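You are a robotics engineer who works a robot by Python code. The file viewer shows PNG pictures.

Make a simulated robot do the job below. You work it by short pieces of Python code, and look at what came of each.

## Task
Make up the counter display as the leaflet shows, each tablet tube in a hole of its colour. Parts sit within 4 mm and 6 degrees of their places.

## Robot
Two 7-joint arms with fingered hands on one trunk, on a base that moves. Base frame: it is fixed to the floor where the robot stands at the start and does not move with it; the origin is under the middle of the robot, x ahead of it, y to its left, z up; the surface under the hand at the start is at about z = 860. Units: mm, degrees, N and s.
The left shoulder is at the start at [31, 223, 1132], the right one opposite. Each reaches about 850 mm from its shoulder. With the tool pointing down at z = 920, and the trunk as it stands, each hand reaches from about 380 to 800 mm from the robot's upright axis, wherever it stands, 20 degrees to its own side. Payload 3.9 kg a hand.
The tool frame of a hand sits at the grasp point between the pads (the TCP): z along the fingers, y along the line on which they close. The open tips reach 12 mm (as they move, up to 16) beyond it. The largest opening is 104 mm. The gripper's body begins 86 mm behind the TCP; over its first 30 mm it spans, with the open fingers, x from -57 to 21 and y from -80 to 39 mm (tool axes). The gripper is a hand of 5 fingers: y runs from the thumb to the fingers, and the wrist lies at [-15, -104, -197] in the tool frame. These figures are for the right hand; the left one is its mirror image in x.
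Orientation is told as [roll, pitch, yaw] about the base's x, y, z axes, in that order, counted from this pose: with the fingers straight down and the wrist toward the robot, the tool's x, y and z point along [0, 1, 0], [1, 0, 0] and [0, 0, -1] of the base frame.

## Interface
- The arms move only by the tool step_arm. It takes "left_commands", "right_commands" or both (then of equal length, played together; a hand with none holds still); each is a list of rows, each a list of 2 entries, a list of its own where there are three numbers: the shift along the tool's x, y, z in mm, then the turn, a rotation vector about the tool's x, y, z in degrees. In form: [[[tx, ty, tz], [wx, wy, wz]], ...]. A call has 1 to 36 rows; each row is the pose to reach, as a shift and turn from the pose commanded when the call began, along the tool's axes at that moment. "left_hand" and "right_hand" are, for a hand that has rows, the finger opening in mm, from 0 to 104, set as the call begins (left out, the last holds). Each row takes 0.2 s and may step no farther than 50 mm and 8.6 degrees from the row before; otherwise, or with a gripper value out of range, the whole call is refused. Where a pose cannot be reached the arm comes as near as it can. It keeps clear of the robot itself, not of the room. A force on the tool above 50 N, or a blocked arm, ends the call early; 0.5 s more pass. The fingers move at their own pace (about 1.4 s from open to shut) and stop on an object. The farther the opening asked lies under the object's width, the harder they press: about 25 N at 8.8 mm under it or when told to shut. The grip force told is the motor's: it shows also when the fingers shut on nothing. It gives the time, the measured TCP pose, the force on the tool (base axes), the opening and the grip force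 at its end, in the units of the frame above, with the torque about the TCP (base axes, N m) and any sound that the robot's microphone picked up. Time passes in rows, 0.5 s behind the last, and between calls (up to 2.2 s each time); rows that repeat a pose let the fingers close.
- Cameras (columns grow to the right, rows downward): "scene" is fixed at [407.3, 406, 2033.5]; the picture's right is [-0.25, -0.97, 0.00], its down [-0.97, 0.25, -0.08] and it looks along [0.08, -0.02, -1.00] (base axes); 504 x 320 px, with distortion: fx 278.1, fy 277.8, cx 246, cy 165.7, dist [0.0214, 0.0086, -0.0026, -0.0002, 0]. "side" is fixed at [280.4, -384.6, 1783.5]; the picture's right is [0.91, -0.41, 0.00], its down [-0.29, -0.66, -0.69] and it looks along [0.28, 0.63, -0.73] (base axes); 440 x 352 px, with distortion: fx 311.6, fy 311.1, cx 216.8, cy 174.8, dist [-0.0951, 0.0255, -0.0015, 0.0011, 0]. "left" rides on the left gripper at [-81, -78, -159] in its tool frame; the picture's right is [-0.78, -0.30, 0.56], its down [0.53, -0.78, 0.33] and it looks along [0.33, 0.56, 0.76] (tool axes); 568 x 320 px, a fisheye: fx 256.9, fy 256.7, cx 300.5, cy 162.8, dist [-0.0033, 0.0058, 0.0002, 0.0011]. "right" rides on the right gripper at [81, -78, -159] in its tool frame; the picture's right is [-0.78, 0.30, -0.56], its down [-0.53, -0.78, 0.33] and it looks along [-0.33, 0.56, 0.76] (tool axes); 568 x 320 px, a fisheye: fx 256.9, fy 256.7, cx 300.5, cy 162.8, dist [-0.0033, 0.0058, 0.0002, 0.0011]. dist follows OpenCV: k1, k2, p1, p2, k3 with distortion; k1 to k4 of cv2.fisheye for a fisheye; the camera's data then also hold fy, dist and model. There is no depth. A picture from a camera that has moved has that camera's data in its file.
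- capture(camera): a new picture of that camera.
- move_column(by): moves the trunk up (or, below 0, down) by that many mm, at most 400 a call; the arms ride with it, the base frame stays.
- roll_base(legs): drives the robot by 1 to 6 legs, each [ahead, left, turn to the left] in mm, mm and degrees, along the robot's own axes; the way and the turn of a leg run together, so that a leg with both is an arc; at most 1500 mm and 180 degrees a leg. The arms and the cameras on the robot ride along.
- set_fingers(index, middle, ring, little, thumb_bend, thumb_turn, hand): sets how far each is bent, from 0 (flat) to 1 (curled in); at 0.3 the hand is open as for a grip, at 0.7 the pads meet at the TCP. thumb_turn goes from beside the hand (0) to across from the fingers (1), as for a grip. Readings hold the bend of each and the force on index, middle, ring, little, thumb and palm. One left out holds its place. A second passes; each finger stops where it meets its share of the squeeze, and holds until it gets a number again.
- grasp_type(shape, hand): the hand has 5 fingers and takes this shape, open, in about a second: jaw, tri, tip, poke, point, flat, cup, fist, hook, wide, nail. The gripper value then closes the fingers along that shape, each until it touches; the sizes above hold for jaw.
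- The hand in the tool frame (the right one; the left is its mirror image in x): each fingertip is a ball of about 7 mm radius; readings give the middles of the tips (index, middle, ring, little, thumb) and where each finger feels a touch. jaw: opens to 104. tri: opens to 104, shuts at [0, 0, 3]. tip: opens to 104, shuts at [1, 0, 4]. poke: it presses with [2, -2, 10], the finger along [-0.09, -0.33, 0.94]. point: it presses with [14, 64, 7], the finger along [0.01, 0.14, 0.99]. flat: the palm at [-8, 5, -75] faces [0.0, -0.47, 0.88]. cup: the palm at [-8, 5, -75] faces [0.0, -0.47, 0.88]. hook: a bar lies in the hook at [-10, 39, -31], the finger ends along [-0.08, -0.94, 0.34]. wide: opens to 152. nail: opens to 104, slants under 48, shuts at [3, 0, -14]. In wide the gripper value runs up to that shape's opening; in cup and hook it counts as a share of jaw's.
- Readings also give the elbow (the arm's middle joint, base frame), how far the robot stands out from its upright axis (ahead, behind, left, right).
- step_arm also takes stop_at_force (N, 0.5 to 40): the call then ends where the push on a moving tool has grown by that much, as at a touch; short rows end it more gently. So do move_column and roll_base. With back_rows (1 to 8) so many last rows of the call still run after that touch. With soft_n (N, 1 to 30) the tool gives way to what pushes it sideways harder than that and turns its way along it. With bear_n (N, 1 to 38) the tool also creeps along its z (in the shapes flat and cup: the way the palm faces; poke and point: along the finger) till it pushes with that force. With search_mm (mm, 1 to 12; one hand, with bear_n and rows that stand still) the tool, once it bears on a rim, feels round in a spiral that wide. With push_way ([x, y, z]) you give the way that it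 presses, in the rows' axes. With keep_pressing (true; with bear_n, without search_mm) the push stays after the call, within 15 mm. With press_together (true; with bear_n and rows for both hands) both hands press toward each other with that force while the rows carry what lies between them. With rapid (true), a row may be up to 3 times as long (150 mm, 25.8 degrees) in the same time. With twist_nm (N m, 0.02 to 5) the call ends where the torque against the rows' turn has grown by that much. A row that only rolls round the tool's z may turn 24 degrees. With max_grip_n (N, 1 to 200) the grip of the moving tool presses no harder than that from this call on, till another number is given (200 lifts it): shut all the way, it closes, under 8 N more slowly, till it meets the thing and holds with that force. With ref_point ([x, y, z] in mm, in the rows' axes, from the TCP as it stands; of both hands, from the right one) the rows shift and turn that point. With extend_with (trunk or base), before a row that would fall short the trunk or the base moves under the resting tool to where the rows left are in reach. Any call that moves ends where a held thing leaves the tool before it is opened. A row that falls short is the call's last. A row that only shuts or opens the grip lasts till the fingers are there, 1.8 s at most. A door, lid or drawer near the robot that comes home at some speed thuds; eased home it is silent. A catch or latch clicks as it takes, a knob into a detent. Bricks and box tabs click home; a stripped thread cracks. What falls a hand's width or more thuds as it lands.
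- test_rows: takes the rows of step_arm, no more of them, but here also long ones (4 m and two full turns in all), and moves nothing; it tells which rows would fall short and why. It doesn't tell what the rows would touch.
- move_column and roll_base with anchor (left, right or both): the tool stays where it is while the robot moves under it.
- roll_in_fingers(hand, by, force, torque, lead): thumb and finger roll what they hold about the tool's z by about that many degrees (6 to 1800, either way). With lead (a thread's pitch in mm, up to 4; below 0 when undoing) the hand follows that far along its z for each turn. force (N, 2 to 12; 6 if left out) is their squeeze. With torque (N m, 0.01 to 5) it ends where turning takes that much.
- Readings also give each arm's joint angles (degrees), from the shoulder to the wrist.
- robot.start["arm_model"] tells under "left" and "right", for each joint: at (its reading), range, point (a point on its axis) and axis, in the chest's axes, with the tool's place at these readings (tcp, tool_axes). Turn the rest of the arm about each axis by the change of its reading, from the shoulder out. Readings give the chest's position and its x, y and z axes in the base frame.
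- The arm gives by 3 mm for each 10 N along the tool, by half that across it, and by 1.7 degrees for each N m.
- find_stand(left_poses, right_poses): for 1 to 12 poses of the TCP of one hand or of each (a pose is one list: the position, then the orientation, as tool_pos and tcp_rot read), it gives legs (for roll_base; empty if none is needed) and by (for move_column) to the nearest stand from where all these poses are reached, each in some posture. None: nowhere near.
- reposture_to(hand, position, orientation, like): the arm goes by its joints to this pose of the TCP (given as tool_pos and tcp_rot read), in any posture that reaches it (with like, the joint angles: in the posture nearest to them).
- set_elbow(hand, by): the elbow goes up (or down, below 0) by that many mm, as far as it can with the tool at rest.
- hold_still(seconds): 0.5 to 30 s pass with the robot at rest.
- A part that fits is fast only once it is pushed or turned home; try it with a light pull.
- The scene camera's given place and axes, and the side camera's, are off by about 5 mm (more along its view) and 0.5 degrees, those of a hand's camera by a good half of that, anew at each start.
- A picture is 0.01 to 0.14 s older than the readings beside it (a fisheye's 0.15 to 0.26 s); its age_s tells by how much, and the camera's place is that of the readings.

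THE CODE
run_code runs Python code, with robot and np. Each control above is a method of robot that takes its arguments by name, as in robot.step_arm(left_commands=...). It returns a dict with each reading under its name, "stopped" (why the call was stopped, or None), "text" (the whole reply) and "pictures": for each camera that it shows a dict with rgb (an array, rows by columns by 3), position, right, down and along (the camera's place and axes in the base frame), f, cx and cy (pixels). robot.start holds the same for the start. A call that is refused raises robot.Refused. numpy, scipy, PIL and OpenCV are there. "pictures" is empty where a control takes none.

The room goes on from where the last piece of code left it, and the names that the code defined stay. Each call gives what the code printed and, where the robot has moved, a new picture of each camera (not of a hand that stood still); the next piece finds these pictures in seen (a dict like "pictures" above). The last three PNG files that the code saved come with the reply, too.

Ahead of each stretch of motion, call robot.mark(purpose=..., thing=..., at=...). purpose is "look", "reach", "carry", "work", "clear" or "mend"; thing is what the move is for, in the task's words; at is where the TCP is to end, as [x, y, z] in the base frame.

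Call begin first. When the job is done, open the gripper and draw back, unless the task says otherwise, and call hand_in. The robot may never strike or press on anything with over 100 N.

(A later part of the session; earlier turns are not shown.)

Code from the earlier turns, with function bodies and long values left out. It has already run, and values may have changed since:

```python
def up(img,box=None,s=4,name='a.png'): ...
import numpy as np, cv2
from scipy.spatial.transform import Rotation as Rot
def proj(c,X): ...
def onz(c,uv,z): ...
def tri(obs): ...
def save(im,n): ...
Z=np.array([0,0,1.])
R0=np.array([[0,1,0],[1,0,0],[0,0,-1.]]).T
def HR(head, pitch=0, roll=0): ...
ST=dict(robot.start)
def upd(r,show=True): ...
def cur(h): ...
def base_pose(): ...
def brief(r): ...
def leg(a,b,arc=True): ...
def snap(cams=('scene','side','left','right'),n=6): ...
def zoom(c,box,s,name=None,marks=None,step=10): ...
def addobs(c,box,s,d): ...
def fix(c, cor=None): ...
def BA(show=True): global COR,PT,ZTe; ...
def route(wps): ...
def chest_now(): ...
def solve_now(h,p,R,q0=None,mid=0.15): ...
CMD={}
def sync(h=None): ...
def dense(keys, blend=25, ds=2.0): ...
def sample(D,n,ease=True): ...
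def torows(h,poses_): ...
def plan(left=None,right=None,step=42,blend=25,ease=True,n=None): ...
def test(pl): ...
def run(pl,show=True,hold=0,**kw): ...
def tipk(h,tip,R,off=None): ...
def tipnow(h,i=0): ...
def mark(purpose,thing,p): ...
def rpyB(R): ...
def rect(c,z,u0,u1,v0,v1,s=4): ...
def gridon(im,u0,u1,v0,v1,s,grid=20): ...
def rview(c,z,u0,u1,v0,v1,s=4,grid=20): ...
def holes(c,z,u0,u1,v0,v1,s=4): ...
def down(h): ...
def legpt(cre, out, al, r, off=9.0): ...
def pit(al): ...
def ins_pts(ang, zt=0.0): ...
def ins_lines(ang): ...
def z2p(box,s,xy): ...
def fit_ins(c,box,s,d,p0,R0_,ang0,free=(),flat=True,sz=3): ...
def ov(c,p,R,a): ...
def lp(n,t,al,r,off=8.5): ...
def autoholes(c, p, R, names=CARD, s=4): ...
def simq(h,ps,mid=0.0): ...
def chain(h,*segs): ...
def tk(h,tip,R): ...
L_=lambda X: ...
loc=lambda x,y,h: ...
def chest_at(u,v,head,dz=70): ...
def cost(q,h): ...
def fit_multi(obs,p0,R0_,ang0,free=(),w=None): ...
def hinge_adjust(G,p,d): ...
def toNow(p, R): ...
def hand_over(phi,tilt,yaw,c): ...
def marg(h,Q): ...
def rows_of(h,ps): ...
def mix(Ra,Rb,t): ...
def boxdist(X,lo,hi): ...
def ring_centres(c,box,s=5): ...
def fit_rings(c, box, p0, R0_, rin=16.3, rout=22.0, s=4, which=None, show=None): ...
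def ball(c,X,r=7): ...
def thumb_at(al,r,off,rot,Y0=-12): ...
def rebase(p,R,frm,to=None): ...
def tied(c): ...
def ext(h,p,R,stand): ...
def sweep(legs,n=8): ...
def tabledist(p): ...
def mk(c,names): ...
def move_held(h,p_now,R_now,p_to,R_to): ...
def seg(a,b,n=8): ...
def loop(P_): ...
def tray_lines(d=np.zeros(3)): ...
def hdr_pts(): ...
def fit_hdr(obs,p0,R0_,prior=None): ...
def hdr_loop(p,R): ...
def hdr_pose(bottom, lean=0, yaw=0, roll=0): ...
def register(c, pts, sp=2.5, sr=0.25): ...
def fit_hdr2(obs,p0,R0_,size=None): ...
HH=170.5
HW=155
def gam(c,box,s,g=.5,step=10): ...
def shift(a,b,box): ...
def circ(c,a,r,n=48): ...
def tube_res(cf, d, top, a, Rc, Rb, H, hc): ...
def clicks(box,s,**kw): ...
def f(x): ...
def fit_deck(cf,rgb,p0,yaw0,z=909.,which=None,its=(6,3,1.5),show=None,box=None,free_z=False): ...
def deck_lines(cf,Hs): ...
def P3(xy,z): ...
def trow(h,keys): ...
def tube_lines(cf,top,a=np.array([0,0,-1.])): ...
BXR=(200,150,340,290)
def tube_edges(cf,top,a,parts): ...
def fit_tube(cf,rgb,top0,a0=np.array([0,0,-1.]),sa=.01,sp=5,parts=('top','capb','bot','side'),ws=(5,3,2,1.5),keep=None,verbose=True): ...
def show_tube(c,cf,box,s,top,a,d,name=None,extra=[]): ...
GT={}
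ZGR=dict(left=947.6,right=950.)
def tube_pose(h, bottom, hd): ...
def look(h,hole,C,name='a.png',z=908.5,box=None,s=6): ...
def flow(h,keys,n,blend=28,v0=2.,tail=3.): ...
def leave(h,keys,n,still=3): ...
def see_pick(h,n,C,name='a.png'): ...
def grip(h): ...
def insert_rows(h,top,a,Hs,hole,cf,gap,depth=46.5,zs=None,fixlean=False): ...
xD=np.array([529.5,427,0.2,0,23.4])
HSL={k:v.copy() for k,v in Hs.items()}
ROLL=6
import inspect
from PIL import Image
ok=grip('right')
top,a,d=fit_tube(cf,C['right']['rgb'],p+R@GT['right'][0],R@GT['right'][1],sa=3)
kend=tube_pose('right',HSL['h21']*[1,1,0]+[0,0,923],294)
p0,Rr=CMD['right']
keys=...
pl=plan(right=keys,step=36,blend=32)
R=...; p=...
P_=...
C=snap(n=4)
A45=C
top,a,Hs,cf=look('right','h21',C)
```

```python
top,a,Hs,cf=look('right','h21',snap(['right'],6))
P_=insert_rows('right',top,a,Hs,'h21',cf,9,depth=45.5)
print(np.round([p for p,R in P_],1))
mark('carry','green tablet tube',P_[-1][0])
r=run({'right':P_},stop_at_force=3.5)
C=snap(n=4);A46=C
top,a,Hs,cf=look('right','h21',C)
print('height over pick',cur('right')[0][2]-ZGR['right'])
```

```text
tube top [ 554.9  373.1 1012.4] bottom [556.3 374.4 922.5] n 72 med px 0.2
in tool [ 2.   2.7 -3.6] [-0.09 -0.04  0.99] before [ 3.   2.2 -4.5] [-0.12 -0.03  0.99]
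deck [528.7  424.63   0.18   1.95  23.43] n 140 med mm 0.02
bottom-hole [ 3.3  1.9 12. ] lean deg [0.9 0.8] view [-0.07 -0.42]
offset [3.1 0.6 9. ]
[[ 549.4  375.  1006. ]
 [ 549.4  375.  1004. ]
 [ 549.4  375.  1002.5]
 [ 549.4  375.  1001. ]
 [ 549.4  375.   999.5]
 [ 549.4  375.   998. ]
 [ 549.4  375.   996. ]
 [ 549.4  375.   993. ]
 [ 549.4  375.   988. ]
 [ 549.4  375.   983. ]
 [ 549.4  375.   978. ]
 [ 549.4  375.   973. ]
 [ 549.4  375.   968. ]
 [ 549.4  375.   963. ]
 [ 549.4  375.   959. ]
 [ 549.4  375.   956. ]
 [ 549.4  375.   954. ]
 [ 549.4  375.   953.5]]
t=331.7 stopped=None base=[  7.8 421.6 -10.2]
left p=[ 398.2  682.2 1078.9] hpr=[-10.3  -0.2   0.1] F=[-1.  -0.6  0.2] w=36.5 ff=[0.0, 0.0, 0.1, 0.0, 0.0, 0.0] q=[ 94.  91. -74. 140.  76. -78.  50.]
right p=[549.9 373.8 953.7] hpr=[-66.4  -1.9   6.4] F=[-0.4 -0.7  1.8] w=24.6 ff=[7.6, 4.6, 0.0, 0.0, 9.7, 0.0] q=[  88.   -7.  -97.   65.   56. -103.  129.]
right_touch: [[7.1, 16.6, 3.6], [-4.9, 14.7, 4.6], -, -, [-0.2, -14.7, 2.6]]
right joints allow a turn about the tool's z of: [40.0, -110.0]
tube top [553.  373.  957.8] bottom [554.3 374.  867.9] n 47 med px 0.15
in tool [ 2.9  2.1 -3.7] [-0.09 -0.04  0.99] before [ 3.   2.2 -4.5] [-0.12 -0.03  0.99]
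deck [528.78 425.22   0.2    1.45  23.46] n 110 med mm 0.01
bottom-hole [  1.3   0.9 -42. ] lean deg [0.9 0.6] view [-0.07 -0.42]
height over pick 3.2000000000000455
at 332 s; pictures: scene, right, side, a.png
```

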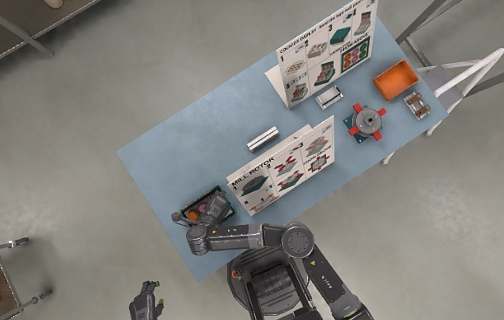

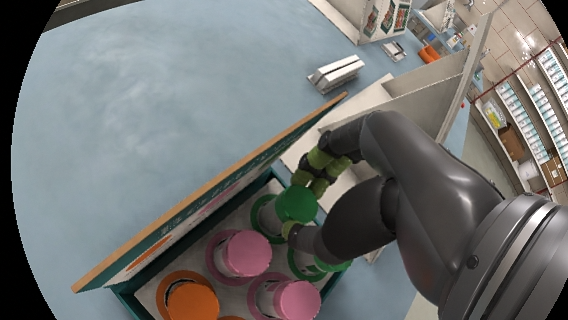

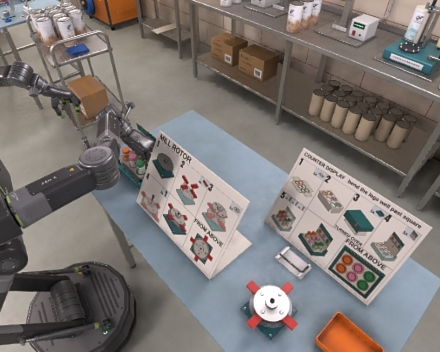

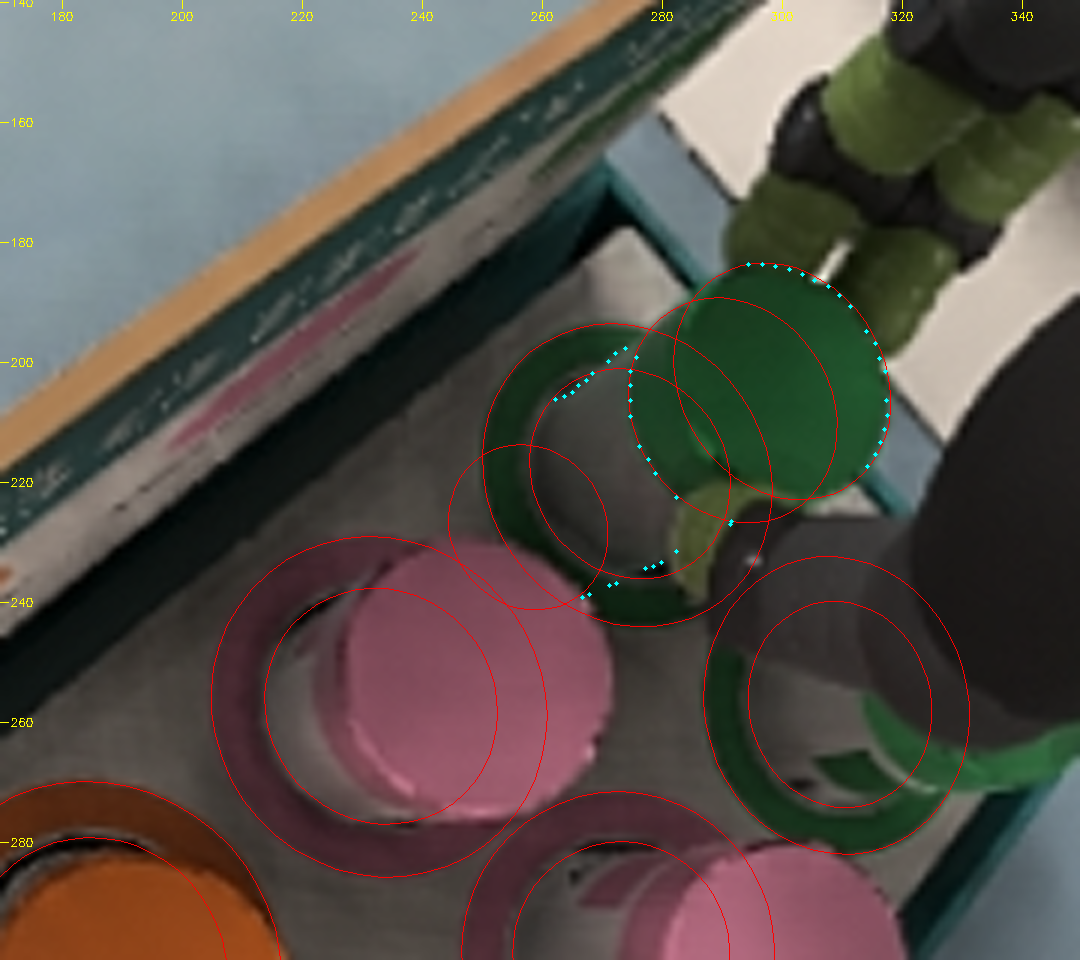

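```python
p0,Rr=CMD['right']
keys=[(P3(p0,1062),Rr),((470,372,1078),HR(300,0,4))]
P_=leave('right',keys,7,still=3)
test({'right':P_})
mark('clear','green tablet tube',np.array([360,340,1090.]))
r=run({'right':P_},right_hand=35)
C=snap(n=6);A47=C
for k in ('left','right'):
    Image.fromarray(np.clip(C[k]['rgb'],0,255).astype(np.uint8)).resize((C[k]['rgb'].shape[1]*2,C[k]['rgb'].shape[0]*2),Image.LANCZOS).save(k+'.png')
```

```text
13 rows: every row is in reach
right fingertips at the last pose, as now bent (base frame): [[346.0, 498.0, 1074.0], [334.0, 486.0, 1073.0], [302.0, 485.0, 1141.0], [292.0, 477.0, 1145.0], [309.0, 518.0, 1074.0]]
t=335.7 stopped=None base=[  7.8 421.6 -10.2]
left p=[ 398.   682.4 1078.9] hpr=[-10.2   0.    0.1] F=[-0.5  0.1 -0.1] w=36.5 ff=[0.0, 0.1, 0.0, 0.1, 0.0, 0.1] q=[ 95.  91. -74. 140.  77. -78.  50.]
right p=[ 472.4  369.3 1078.3] hpr=[-60.4   0.1   4.1] F=[-0.7 -0.1  0.4] w=35.8 ff=[0.0, 0.0, 0.1, 0.0, 0.1, 0.1] q=[ 109.    1.  -97.   88.   79. -107.  133.]
right joints allow a turn about the tool's z of: [70.0, -270.0]
at 336 s; pictures: scene, right, side, left.png, right.png
```

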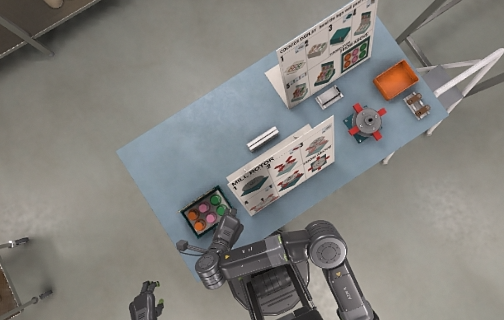

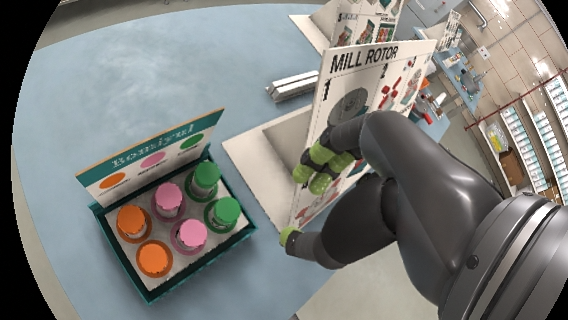

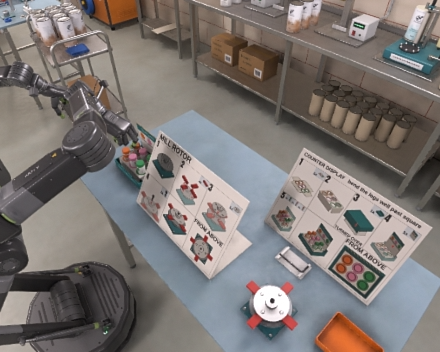

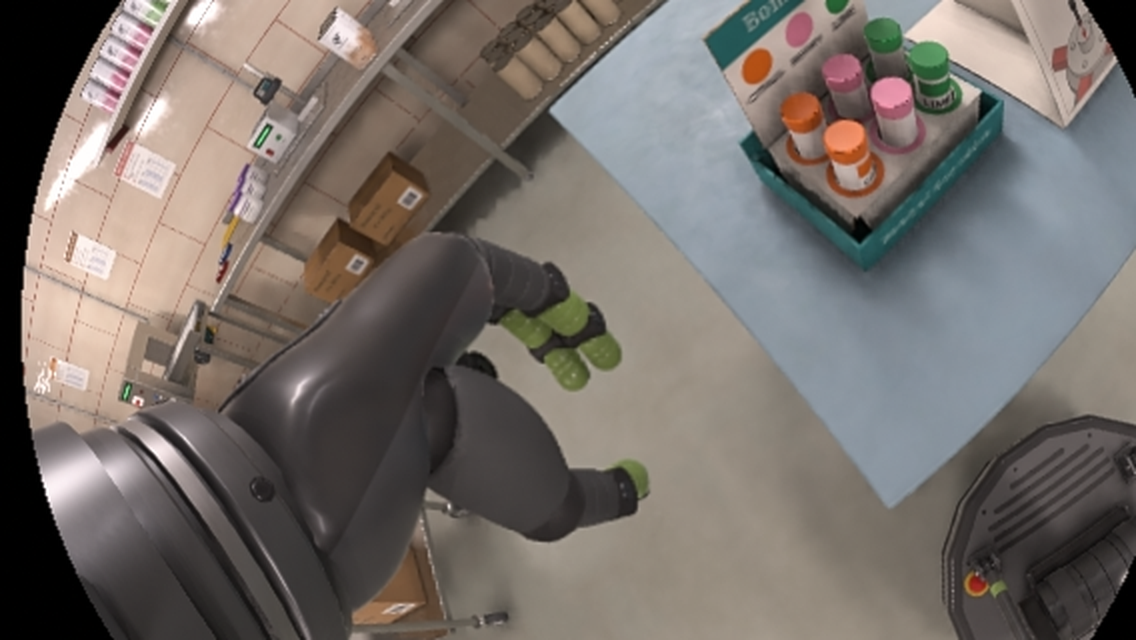

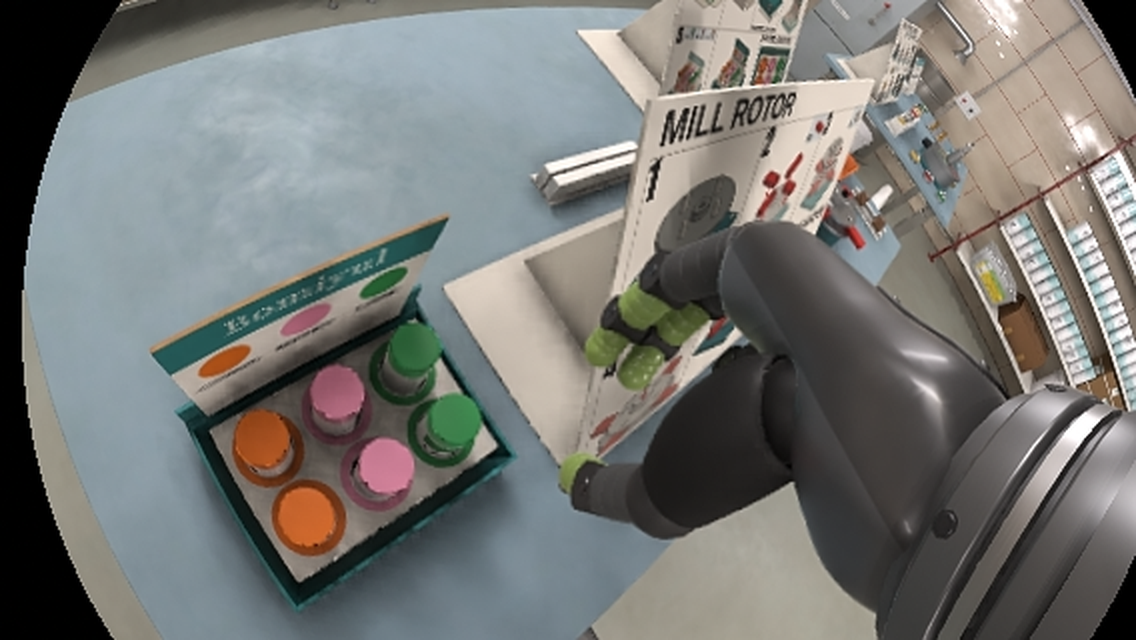

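```python
cfR=fix(tied(C['right']));cfL=fix(tied(C['left']))
for h,cf in(('right',cfR),('left',cfL)):
    x,Hs=fit_deck(cf,C[h]['rgb'],xD[:2],xD[2],z=908.5,free_z=True,its=(5,3,2,1.5))
    L=deck_lines(cf,Hs);D=[]
    for k in sorted(Hs):
        top,a,d=fit_tube(cf,C[h]['rgb'],Hs[k]+Z*45,sa=2,sp=3,parts=('top','capb'),ws=(3,2,1.5),verbose=False)
        off=top-Hs[k];print(h,k,'top-hole',off.round(1),'lean from offset',np.degrees(np.hypot(*off[:2])/45).round(1))
        L+=tube_lines(cf,top,a)[:2];D+=d
    box=(70,100,270,310) if h=='right' else (345,0,515,140)
    show_tube(C[h],cf,box,5 if h=='right' else 6,top,a,D,h+'.png',L)
```

```text
deck [530.33 424.96   0.14   1.01  23.43] n 169 med mm 0.24
code127:12: RuntimeWarning: invalid value encountered in arccos
  al=np.arccos(Rb/dist)
right h00 top-hole [-0.9  0.  52. ] lean from offset 1.1
right h01 top-hole [-2.1 -0.  50.3] lean from offset 2.7
right h10 top-hole [-1.1 -1.4 44.8] lean from offset 2.3
right h11 top-hole [-0.6  0.1 42.5] lean from offset 0.7
right h20 top-hole [-0.1  5.7 57. ] lean from offset 7.3
right h21 top-hole [-0.1  0.6 51.5] lean from offset 0.7
deck [532.69 427.62   0.18  -0.73  23.31] n 56 med mm 0.24
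left h00 top-hole [-0.4 -0.1 44.7] lean from offset 0.5
left h01 top-hole [-1.3 -0.4 45.2] lean from offset 1.7
left h10 top-hole [-3.3  1.1 48.2] lean from offset 4.4
left h11 top-hole [-1.   1.4 45.8] lean from offset 2.2
left h20 top-hole [ 0.4  1.3 44.7] lean from offset 1.7
left h21 top-hole [ 0.3 -0.8 45.4] lean from offset 1.1
at 336 s; pictures: right.png, left.png
```

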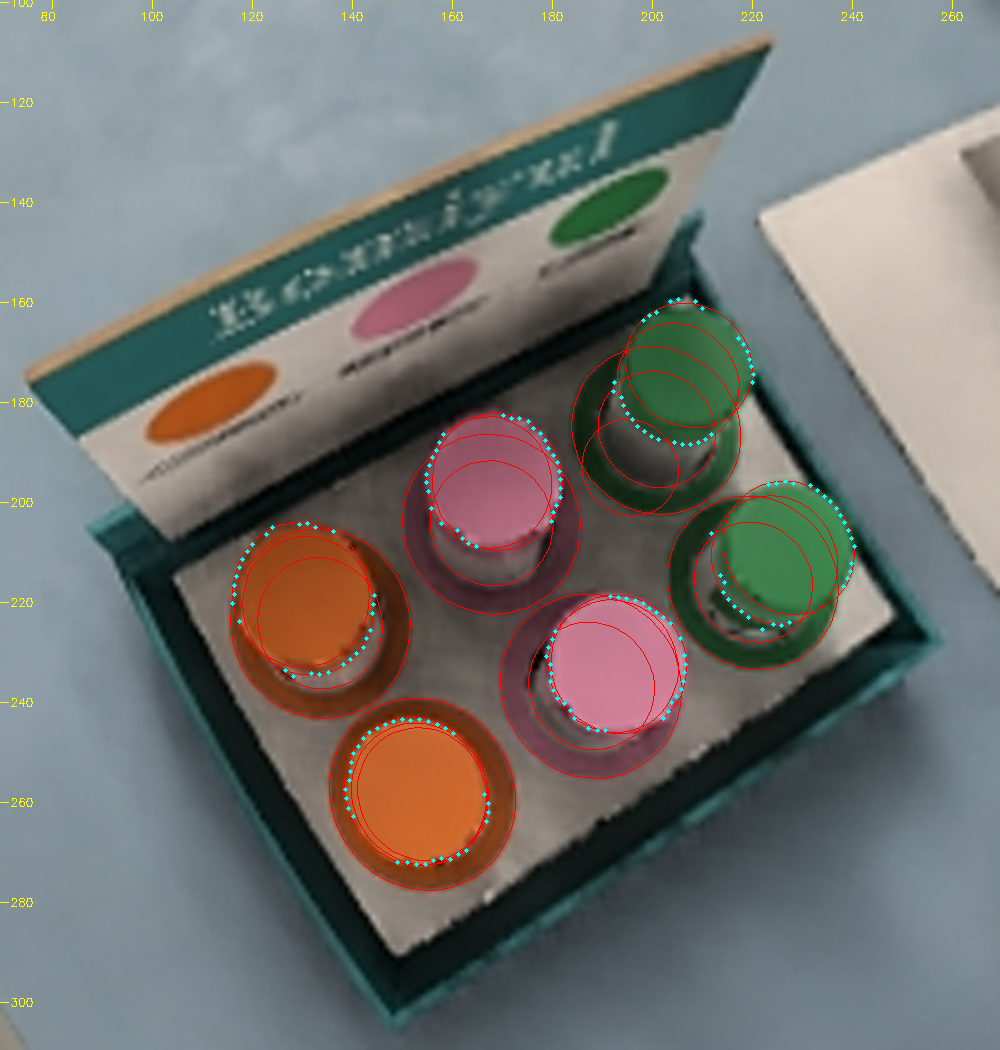

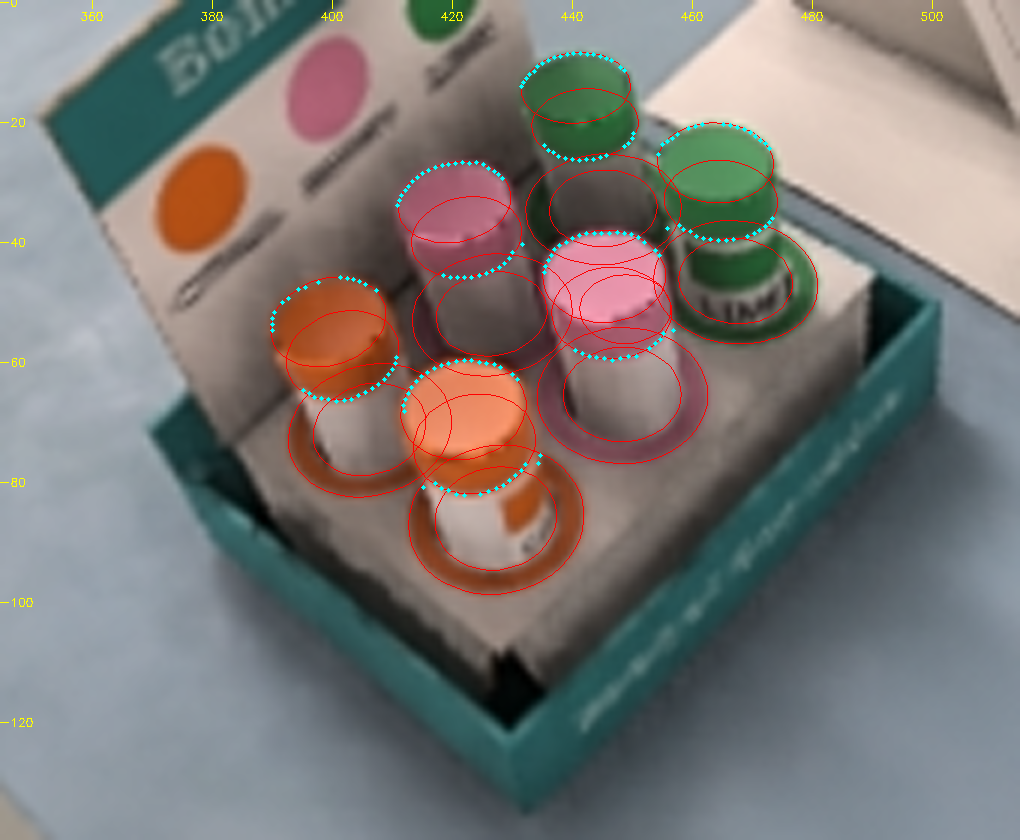

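```python
O={}
for h,cf in(('right',cfR),('left',cfL)):
    x,Hs=fit_deck(cf,C[h]['rgb'],xD[:2],xD[2],z=908.5,free_z=False,its=(5,3,2,1.5))
    O[h]=(Hs,{k:fit_tube(cf,C[h]['rgb'],Hs[k]+Z*45,sa=2,sp=3,parts=('top','capb'),ws=(3,2,1.5),verbose=False)[0] for k in Hs},cf['position'])
for k in sorted(Hs):
    A=np.zeros((3,3));b=np.zeros(3);L=[]
    for h in O:
        H_,tp,c0=O[h];d=tp[k]-c0;d/=np.linalg.norm(d);M=np.eye(3)-np.outer(d,d);A+=M;b+=M@(c0-H_[k]);L.append((M,c0-H_[k]))
    X=np.linalg.solve(A,b);print(k,'cap top - hole',X.round(1),'res',[round(np.linalg.norm(M@(X-p)),1) for M,p in L],'lean',np.degrees(np.hypot(*X[:2])/X[2]).round(1))
zoom(C['right'],(65,95,275,315),5,'a.png',step=10)
zoom(C['left'],(340,0,515,145),6,'b.png',step=10);
```

```text
deck [530.4  424.85   0.14   0.    23.45] n 166 med mm 0.24
deck [532.2  428.12   0.14  -0.    23.2 ] n 55 med mm 0.24
h00 cap top - hole [-0.7  0.1 45.2] res [np.float64(0.2), np.float64(0.2)] lean 0.9
h01 cap top - hole [-0.9 -0.4 44.8] res [np.float64(0.4), np.float64(0.4)] lean 1.3
h10 cap top - hole [-1.1 -1.4 44.8] res [np.float64(0.2), np.float64(0.2)] lean 2.3
h11 cap top - hole [-0.6  0.7 45.1] res [np.float64(0.3), np.float64(0.3)] lean 1.2
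h20 cap top - hole [ 0.4  1.4 44.8] res [np.float64(0.0), np.float64(0.0)] lean 1.8
h21 cap top - hole [ 2.  -2.6 43.2] res [np.float64(0.1), np.float64(0.1)] lean 4.4
at 336 s; pictures: a.png, b.png
```

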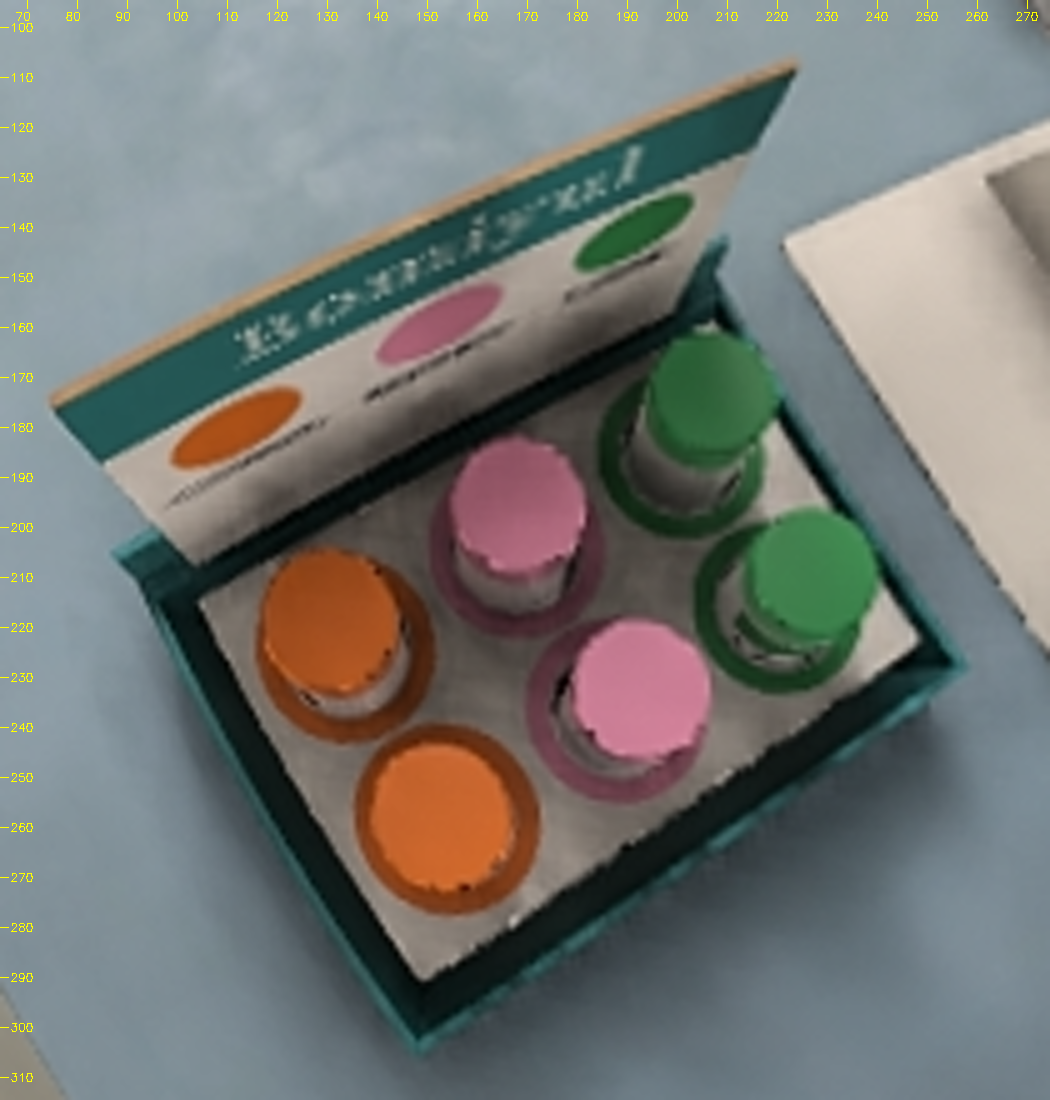

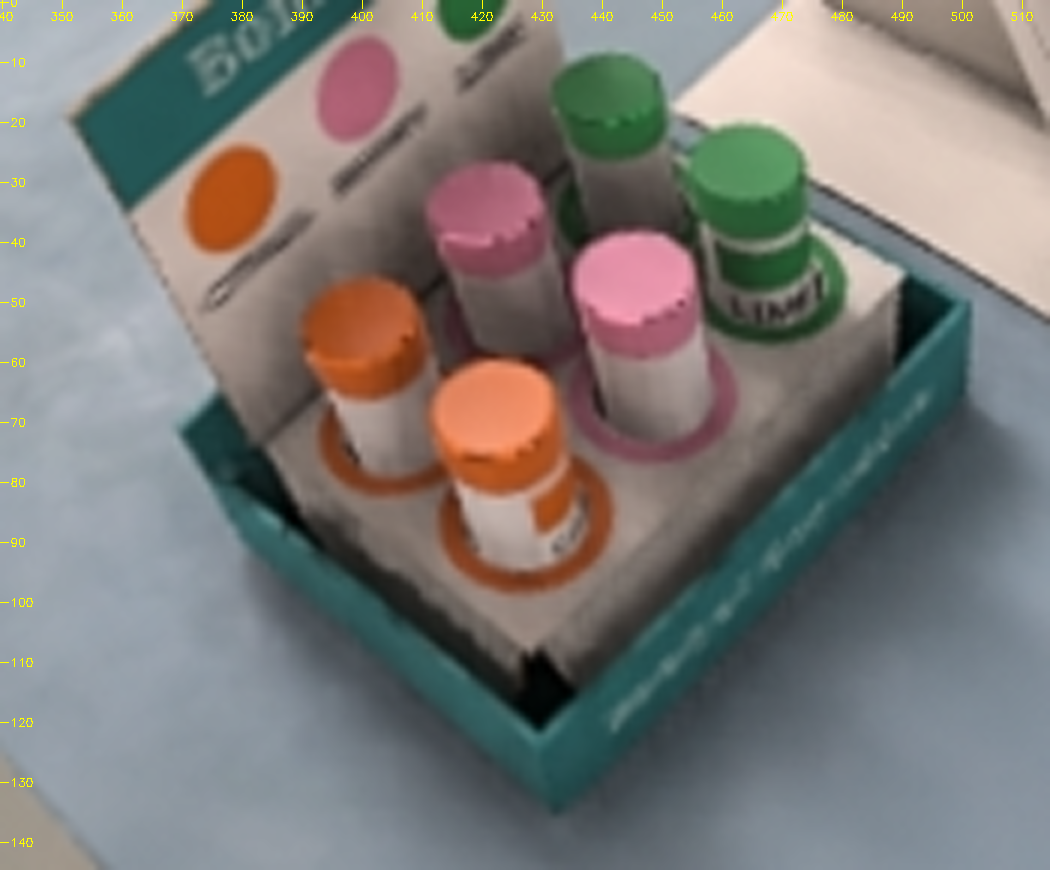

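```python
def shifted(cf,h):
    c=dict(cf);H_=O[h][0];c['position']=cf['position']-(np.mean(list(H_.values()),0)-Z*908.5);return c
cR,cL=shifted(cfR,'right'),shifted(cfL,'left')
print('h21',{k:v.round(1) for k,v in [('hole',O['right'][0]['h21']-np.mean(list(O['right'][0].values()),0))]})
X,e=tri([(cR,np.array([206.9,173.0])),(cL,np.array([440.8,14.3]))]);print('cap h21 rel deck centre',X.round(1),e)
for n,a,b in [('FL',(148.3,304.8),(429.8,122.3)),('FR',(257.5,227.3),(501.3,50)),('BL',(87.2,205.2),(369.3,71.5)),('hdr TL',(74.6,174.5),(350.8,19.4))]:
    X,e=tri([(cR,np.array(a)),(cL,np.array(b))]);print(n,X.round(1),e)
    if n=='BL': zb=X[2]
    if n=='hdr TL': zh=X[2]
print('BR',onz(cR,np.array([209.7,141.5]),zb).round(1),'hdr TR',onz(cR,np.array([224,107]),zh).round(1))
for n,a in [('deck FL',(149,290.5)),('deck FR',(248.5,222)),('deck BL',(104,214.7))]: print(n,onz(cR,np.array(a),908.5).round(1))
print('hdr foot L',onz(cR,np.array([103.5,207]),zb-8).round(1))
```

```text
h21 {'hole': array([ 24.2, -52.1,  -0. ])}
cap h21 rel deck centre [ 25.6 -54.1 951.7] [0.4, 0.4]
FL [-67.5  92.9 901.2] [0.3, 0.3]
FR [-66.3 -94.  894.3] [0.3, 0.3]
BL [ 70.6  94.7 916.6] [0.6, 0.6]
hdr TL [  61.1   78.3 1029.7] [0.4, 0.4]
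BR [[ 72.  -94.  916.6]] hdr TR [[  61.3  -77.2 1029.7]]
deck FL [[-53.1  80.6 908.5]]
deck FR [[-51.8 -81.3 908.5]]
deck BL [[ 52.6  81.2 908.5]]
hdr foot L [[ 61.4  77.4 908.6]]
at 336 s; pictures: none, as the robot has not moved
```

```python
names=[k for k,v in globals().items() if not k.startswith('_') and not inspect.ismodule(v)]
print([k for k in names if callable(globals()[k])])
print([k for k in names if not callable(globals()[k])])
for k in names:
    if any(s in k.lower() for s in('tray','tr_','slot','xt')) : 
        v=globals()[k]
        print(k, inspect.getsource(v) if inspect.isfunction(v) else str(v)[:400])
```

```text
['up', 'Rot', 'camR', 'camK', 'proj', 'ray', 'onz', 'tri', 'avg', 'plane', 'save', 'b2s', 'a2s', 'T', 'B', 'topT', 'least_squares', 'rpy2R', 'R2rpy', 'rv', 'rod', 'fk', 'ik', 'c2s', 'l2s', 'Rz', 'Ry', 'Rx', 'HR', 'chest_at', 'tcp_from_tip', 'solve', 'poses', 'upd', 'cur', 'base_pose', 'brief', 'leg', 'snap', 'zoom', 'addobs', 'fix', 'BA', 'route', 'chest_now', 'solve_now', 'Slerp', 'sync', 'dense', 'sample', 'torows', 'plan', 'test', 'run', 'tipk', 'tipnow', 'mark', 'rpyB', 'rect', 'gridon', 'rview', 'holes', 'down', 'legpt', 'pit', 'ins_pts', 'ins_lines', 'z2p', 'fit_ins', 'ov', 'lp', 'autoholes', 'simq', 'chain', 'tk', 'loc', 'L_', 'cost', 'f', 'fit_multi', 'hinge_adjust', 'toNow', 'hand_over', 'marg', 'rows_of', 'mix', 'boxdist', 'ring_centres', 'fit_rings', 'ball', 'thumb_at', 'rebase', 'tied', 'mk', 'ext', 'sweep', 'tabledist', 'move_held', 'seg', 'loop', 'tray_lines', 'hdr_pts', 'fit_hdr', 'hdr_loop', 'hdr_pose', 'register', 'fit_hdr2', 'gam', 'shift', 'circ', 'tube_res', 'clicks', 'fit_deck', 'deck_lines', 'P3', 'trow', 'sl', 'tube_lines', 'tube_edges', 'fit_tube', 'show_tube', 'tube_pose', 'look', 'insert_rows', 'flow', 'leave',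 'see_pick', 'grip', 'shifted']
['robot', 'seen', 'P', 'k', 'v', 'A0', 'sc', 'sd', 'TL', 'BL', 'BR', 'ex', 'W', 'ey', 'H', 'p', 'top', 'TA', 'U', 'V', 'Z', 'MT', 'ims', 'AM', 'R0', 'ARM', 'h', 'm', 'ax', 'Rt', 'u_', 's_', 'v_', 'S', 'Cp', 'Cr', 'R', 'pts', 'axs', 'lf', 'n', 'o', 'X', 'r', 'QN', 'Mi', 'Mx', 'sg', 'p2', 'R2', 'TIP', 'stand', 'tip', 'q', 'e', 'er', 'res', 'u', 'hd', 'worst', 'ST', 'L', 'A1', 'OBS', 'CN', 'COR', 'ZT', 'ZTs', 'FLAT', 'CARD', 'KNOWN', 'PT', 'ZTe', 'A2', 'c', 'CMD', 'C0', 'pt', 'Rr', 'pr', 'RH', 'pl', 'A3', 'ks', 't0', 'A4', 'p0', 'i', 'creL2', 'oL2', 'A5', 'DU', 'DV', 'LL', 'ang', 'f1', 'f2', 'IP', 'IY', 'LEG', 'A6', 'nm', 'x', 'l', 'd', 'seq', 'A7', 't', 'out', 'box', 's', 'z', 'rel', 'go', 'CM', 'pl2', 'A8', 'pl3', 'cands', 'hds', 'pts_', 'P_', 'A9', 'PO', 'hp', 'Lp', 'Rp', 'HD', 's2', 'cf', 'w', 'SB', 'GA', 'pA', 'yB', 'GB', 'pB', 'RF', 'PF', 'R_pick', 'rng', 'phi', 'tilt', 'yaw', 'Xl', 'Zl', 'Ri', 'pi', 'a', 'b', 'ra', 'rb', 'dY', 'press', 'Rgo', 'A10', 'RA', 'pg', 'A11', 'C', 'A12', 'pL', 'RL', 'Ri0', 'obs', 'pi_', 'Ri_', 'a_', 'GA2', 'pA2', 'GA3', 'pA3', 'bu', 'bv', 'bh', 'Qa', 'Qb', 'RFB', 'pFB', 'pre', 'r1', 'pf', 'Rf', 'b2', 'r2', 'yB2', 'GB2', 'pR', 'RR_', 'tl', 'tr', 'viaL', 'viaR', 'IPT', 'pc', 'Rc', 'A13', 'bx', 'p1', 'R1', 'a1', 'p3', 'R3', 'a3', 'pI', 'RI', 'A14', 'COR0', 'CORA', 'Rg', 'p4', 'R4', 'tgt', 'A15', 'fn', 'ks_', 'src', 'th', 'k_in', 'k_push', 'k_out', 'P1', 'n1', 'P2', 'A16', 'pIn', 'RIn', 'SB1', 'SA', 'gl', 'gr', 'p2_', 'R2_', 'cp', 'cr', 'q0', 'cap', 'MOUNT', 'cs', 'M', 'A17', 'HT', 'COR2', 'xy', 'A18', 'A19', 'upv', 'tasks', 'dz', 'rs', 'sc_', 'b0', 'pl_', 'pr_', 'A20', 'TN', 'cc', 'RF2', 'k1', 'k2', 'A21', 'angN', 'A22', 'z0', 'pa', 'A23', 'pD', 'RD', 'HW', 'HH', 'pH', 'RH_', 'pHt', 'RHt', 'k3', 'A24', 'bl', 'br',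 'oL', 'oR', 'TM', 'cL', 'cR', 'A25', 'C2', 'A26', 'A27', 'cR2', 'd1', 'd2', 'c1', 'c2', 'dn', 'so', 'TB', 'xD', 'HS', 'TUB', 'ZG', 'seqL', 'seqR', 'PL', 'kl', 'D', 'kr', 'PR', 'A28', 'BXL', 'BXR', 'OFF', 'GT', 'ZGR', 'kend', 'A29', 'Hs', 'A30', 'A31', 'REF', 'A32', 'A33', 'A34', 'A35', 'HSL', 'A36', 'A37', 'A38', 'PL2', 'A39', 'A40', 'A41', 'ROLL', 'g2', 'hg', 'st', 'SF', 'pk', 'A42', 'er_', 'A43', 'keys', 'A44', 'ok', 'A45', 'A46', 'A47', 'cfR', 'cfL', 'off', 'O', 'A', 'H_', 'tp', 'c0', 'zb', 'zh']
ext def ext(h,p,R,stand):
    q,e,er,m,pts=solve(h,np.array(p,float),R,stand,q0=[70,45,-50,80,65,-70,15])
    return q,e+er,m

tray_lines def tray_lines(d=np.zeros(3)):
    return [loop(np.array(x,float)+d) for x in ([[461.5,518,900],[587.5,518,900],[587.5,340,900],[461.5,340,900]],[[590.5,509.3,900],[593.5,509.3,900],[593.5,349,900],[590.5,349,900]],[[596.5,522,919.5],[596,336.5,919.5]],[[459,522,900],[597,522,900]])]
at 336 s; pictures: none, as the robot has not moved
```

```python
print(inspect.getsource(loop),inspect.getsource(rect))
def rectify(c,rgb,z,x0=-85,x1=85,y0=-110,y1=110,s=5):
    us=np.arange(x1,x0,-1/s);vs=np.arange(y1,y0,-1/s);UU,VV=np.meshgrid(us,vs,indexing='ij')
    uv=proj(c,np.stack([UU.ravel(),VV.ravel(),np.full(UU.size,z)],1)).astype(np.float32).reshape(*UU.shape,2)
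    im=cv2.remap(rgb,uv[...,0],uv[...,1],cv2.INTER_CUBIC);im=(255*(im/255.)**.6).astype(np.uint8).copy()
    for u in range(-80,81,10):
        y=int((x1-u)*s);cv2.line(im,(0,y),(12,y),(255,255,0),1);cv2.putText(im,str(u),(14,y+4),0,.4,(255,255,0),1)
        for xx in range(100,im.shape[1],100): cv2.line(im,(xx-3,y),(xx+3,y),(255,255,0),1)
    for v in range(-100,101,10):
        x=int((y1-v)*s);cv2.line(im,(x,0),(x,12),(255,255,0),1);cv2.putText(im,str(v),(x-10,24),0,.4,(255,255,0),1)
    return im
save(rectify(cR,C['right']['rgb'],900),'a.png')
print(cR['position'].round(1),cL['position'].round(1))
# the picture taken right above the back row, before the last tube went down
c45=fix(tied(A45['right']));x,H45=fit_deck(c45,A45['right']['rgb'],xD[:2],xD[2],z=908.5,free_z=False,its=(7,5,3,1.5))
c45=dict(c45);c45['position']=c45['position']-(np.mean(list(H45.values()),0)-Z*908.5);print(c45['position'].round(1))
save(rectify(c45,A45['right']['rgb'],900),'b.png')
```

```text
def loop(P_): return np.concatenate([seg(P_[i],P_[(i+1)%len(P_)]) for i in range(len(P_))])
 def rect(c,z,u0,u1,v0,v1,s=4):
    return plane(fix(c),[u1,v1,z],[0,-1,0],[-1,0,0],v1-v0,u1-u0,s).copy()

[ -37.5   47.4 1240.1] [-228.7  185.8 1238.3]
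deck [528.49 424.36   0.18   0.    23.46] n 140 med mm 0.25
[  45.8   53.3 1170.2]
at 336 s; pictures: a.png, b.png
```

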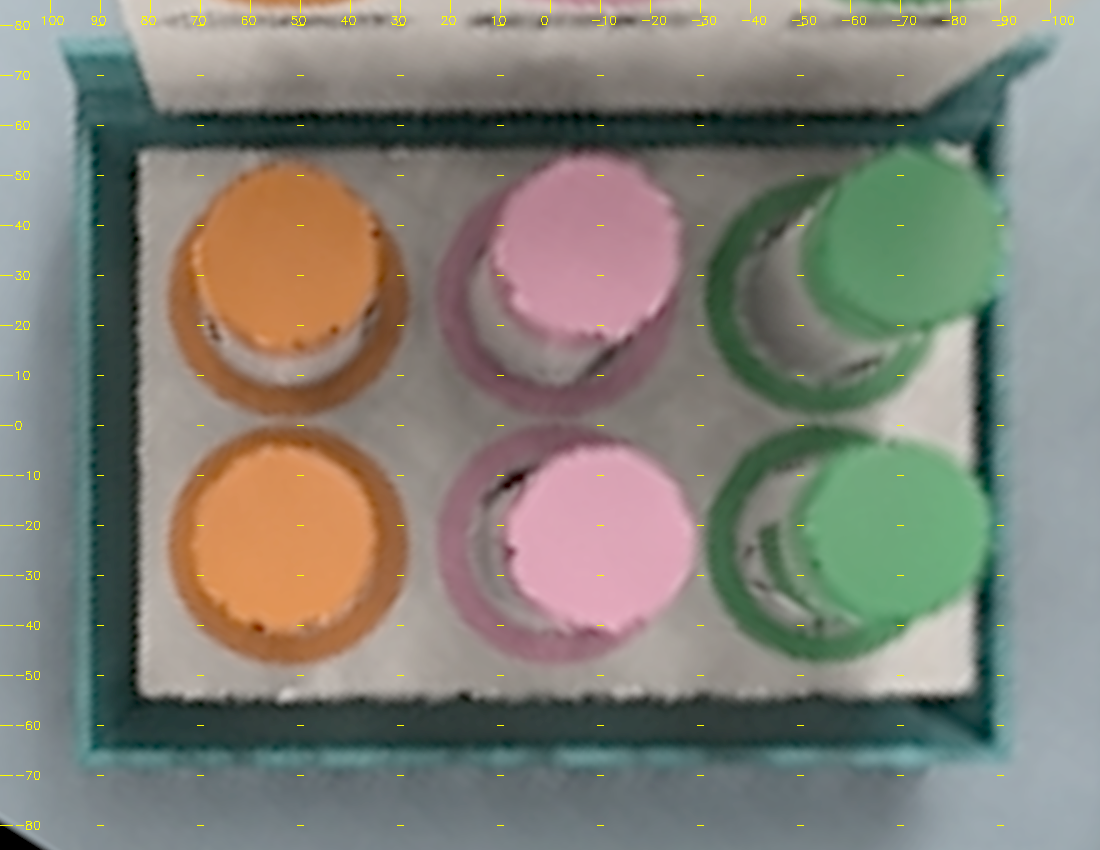

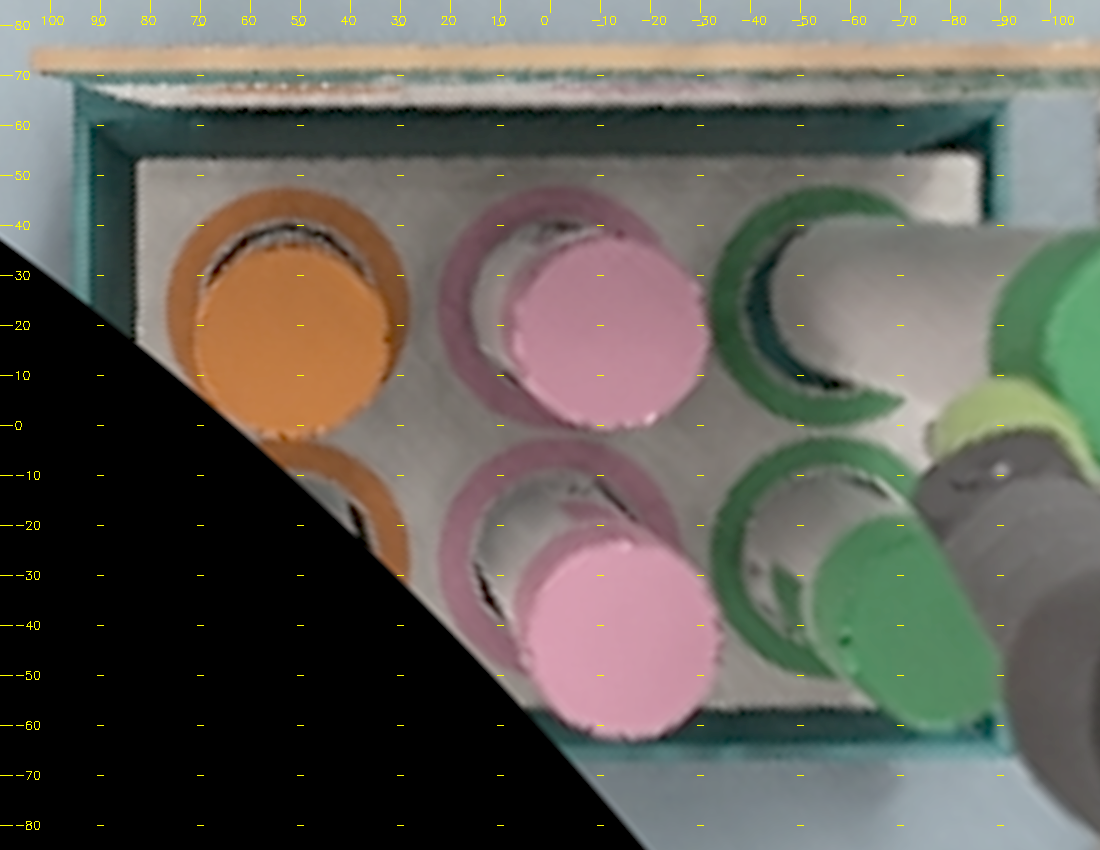

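```python
print('header w,h',HW,HH)
c45r=A45['right']['rgb']
save(up(c45r[120:320,100:330],5) if False else zoom(A45['right'],(100,125,330,310),5,None,step=10),'a.png')
keysR=[((400,335,1088),HR(315,0,0)),((350,270,1092),HR(330,0,0))]
pl=plan(right=keysR,step=34,blend=30)
test(pl)
for p,R in pl['right']: print(p.round())
zoom(C['side'],(265,140,440,310),6,'b.png',step=None);
```

```text
header w,h 155 170.5
8 rows: every row is in reach
right fingertips at the last pose, as now bent (base frame): [[270.0, 373.0, 1087.0], [266.0, 355.0, 1087.0], [232.0, 346.0, 1146.0], [229.0, 335.0, 1153.0], [219.0, 374.0, 1088.0]]
[ 463.  368. 1079.]
[ 445.  359. 1082.]
[ 422.  347. 1085.]
[ 401.  332. 1088.]
[ 382.  312. 1089.]
[ 365.  290. 1091.]
[ 354.  275. 1092.]
[ 350.  270. 1092.]
at 336 s; pictures: scene, side, a.png, b.png
```

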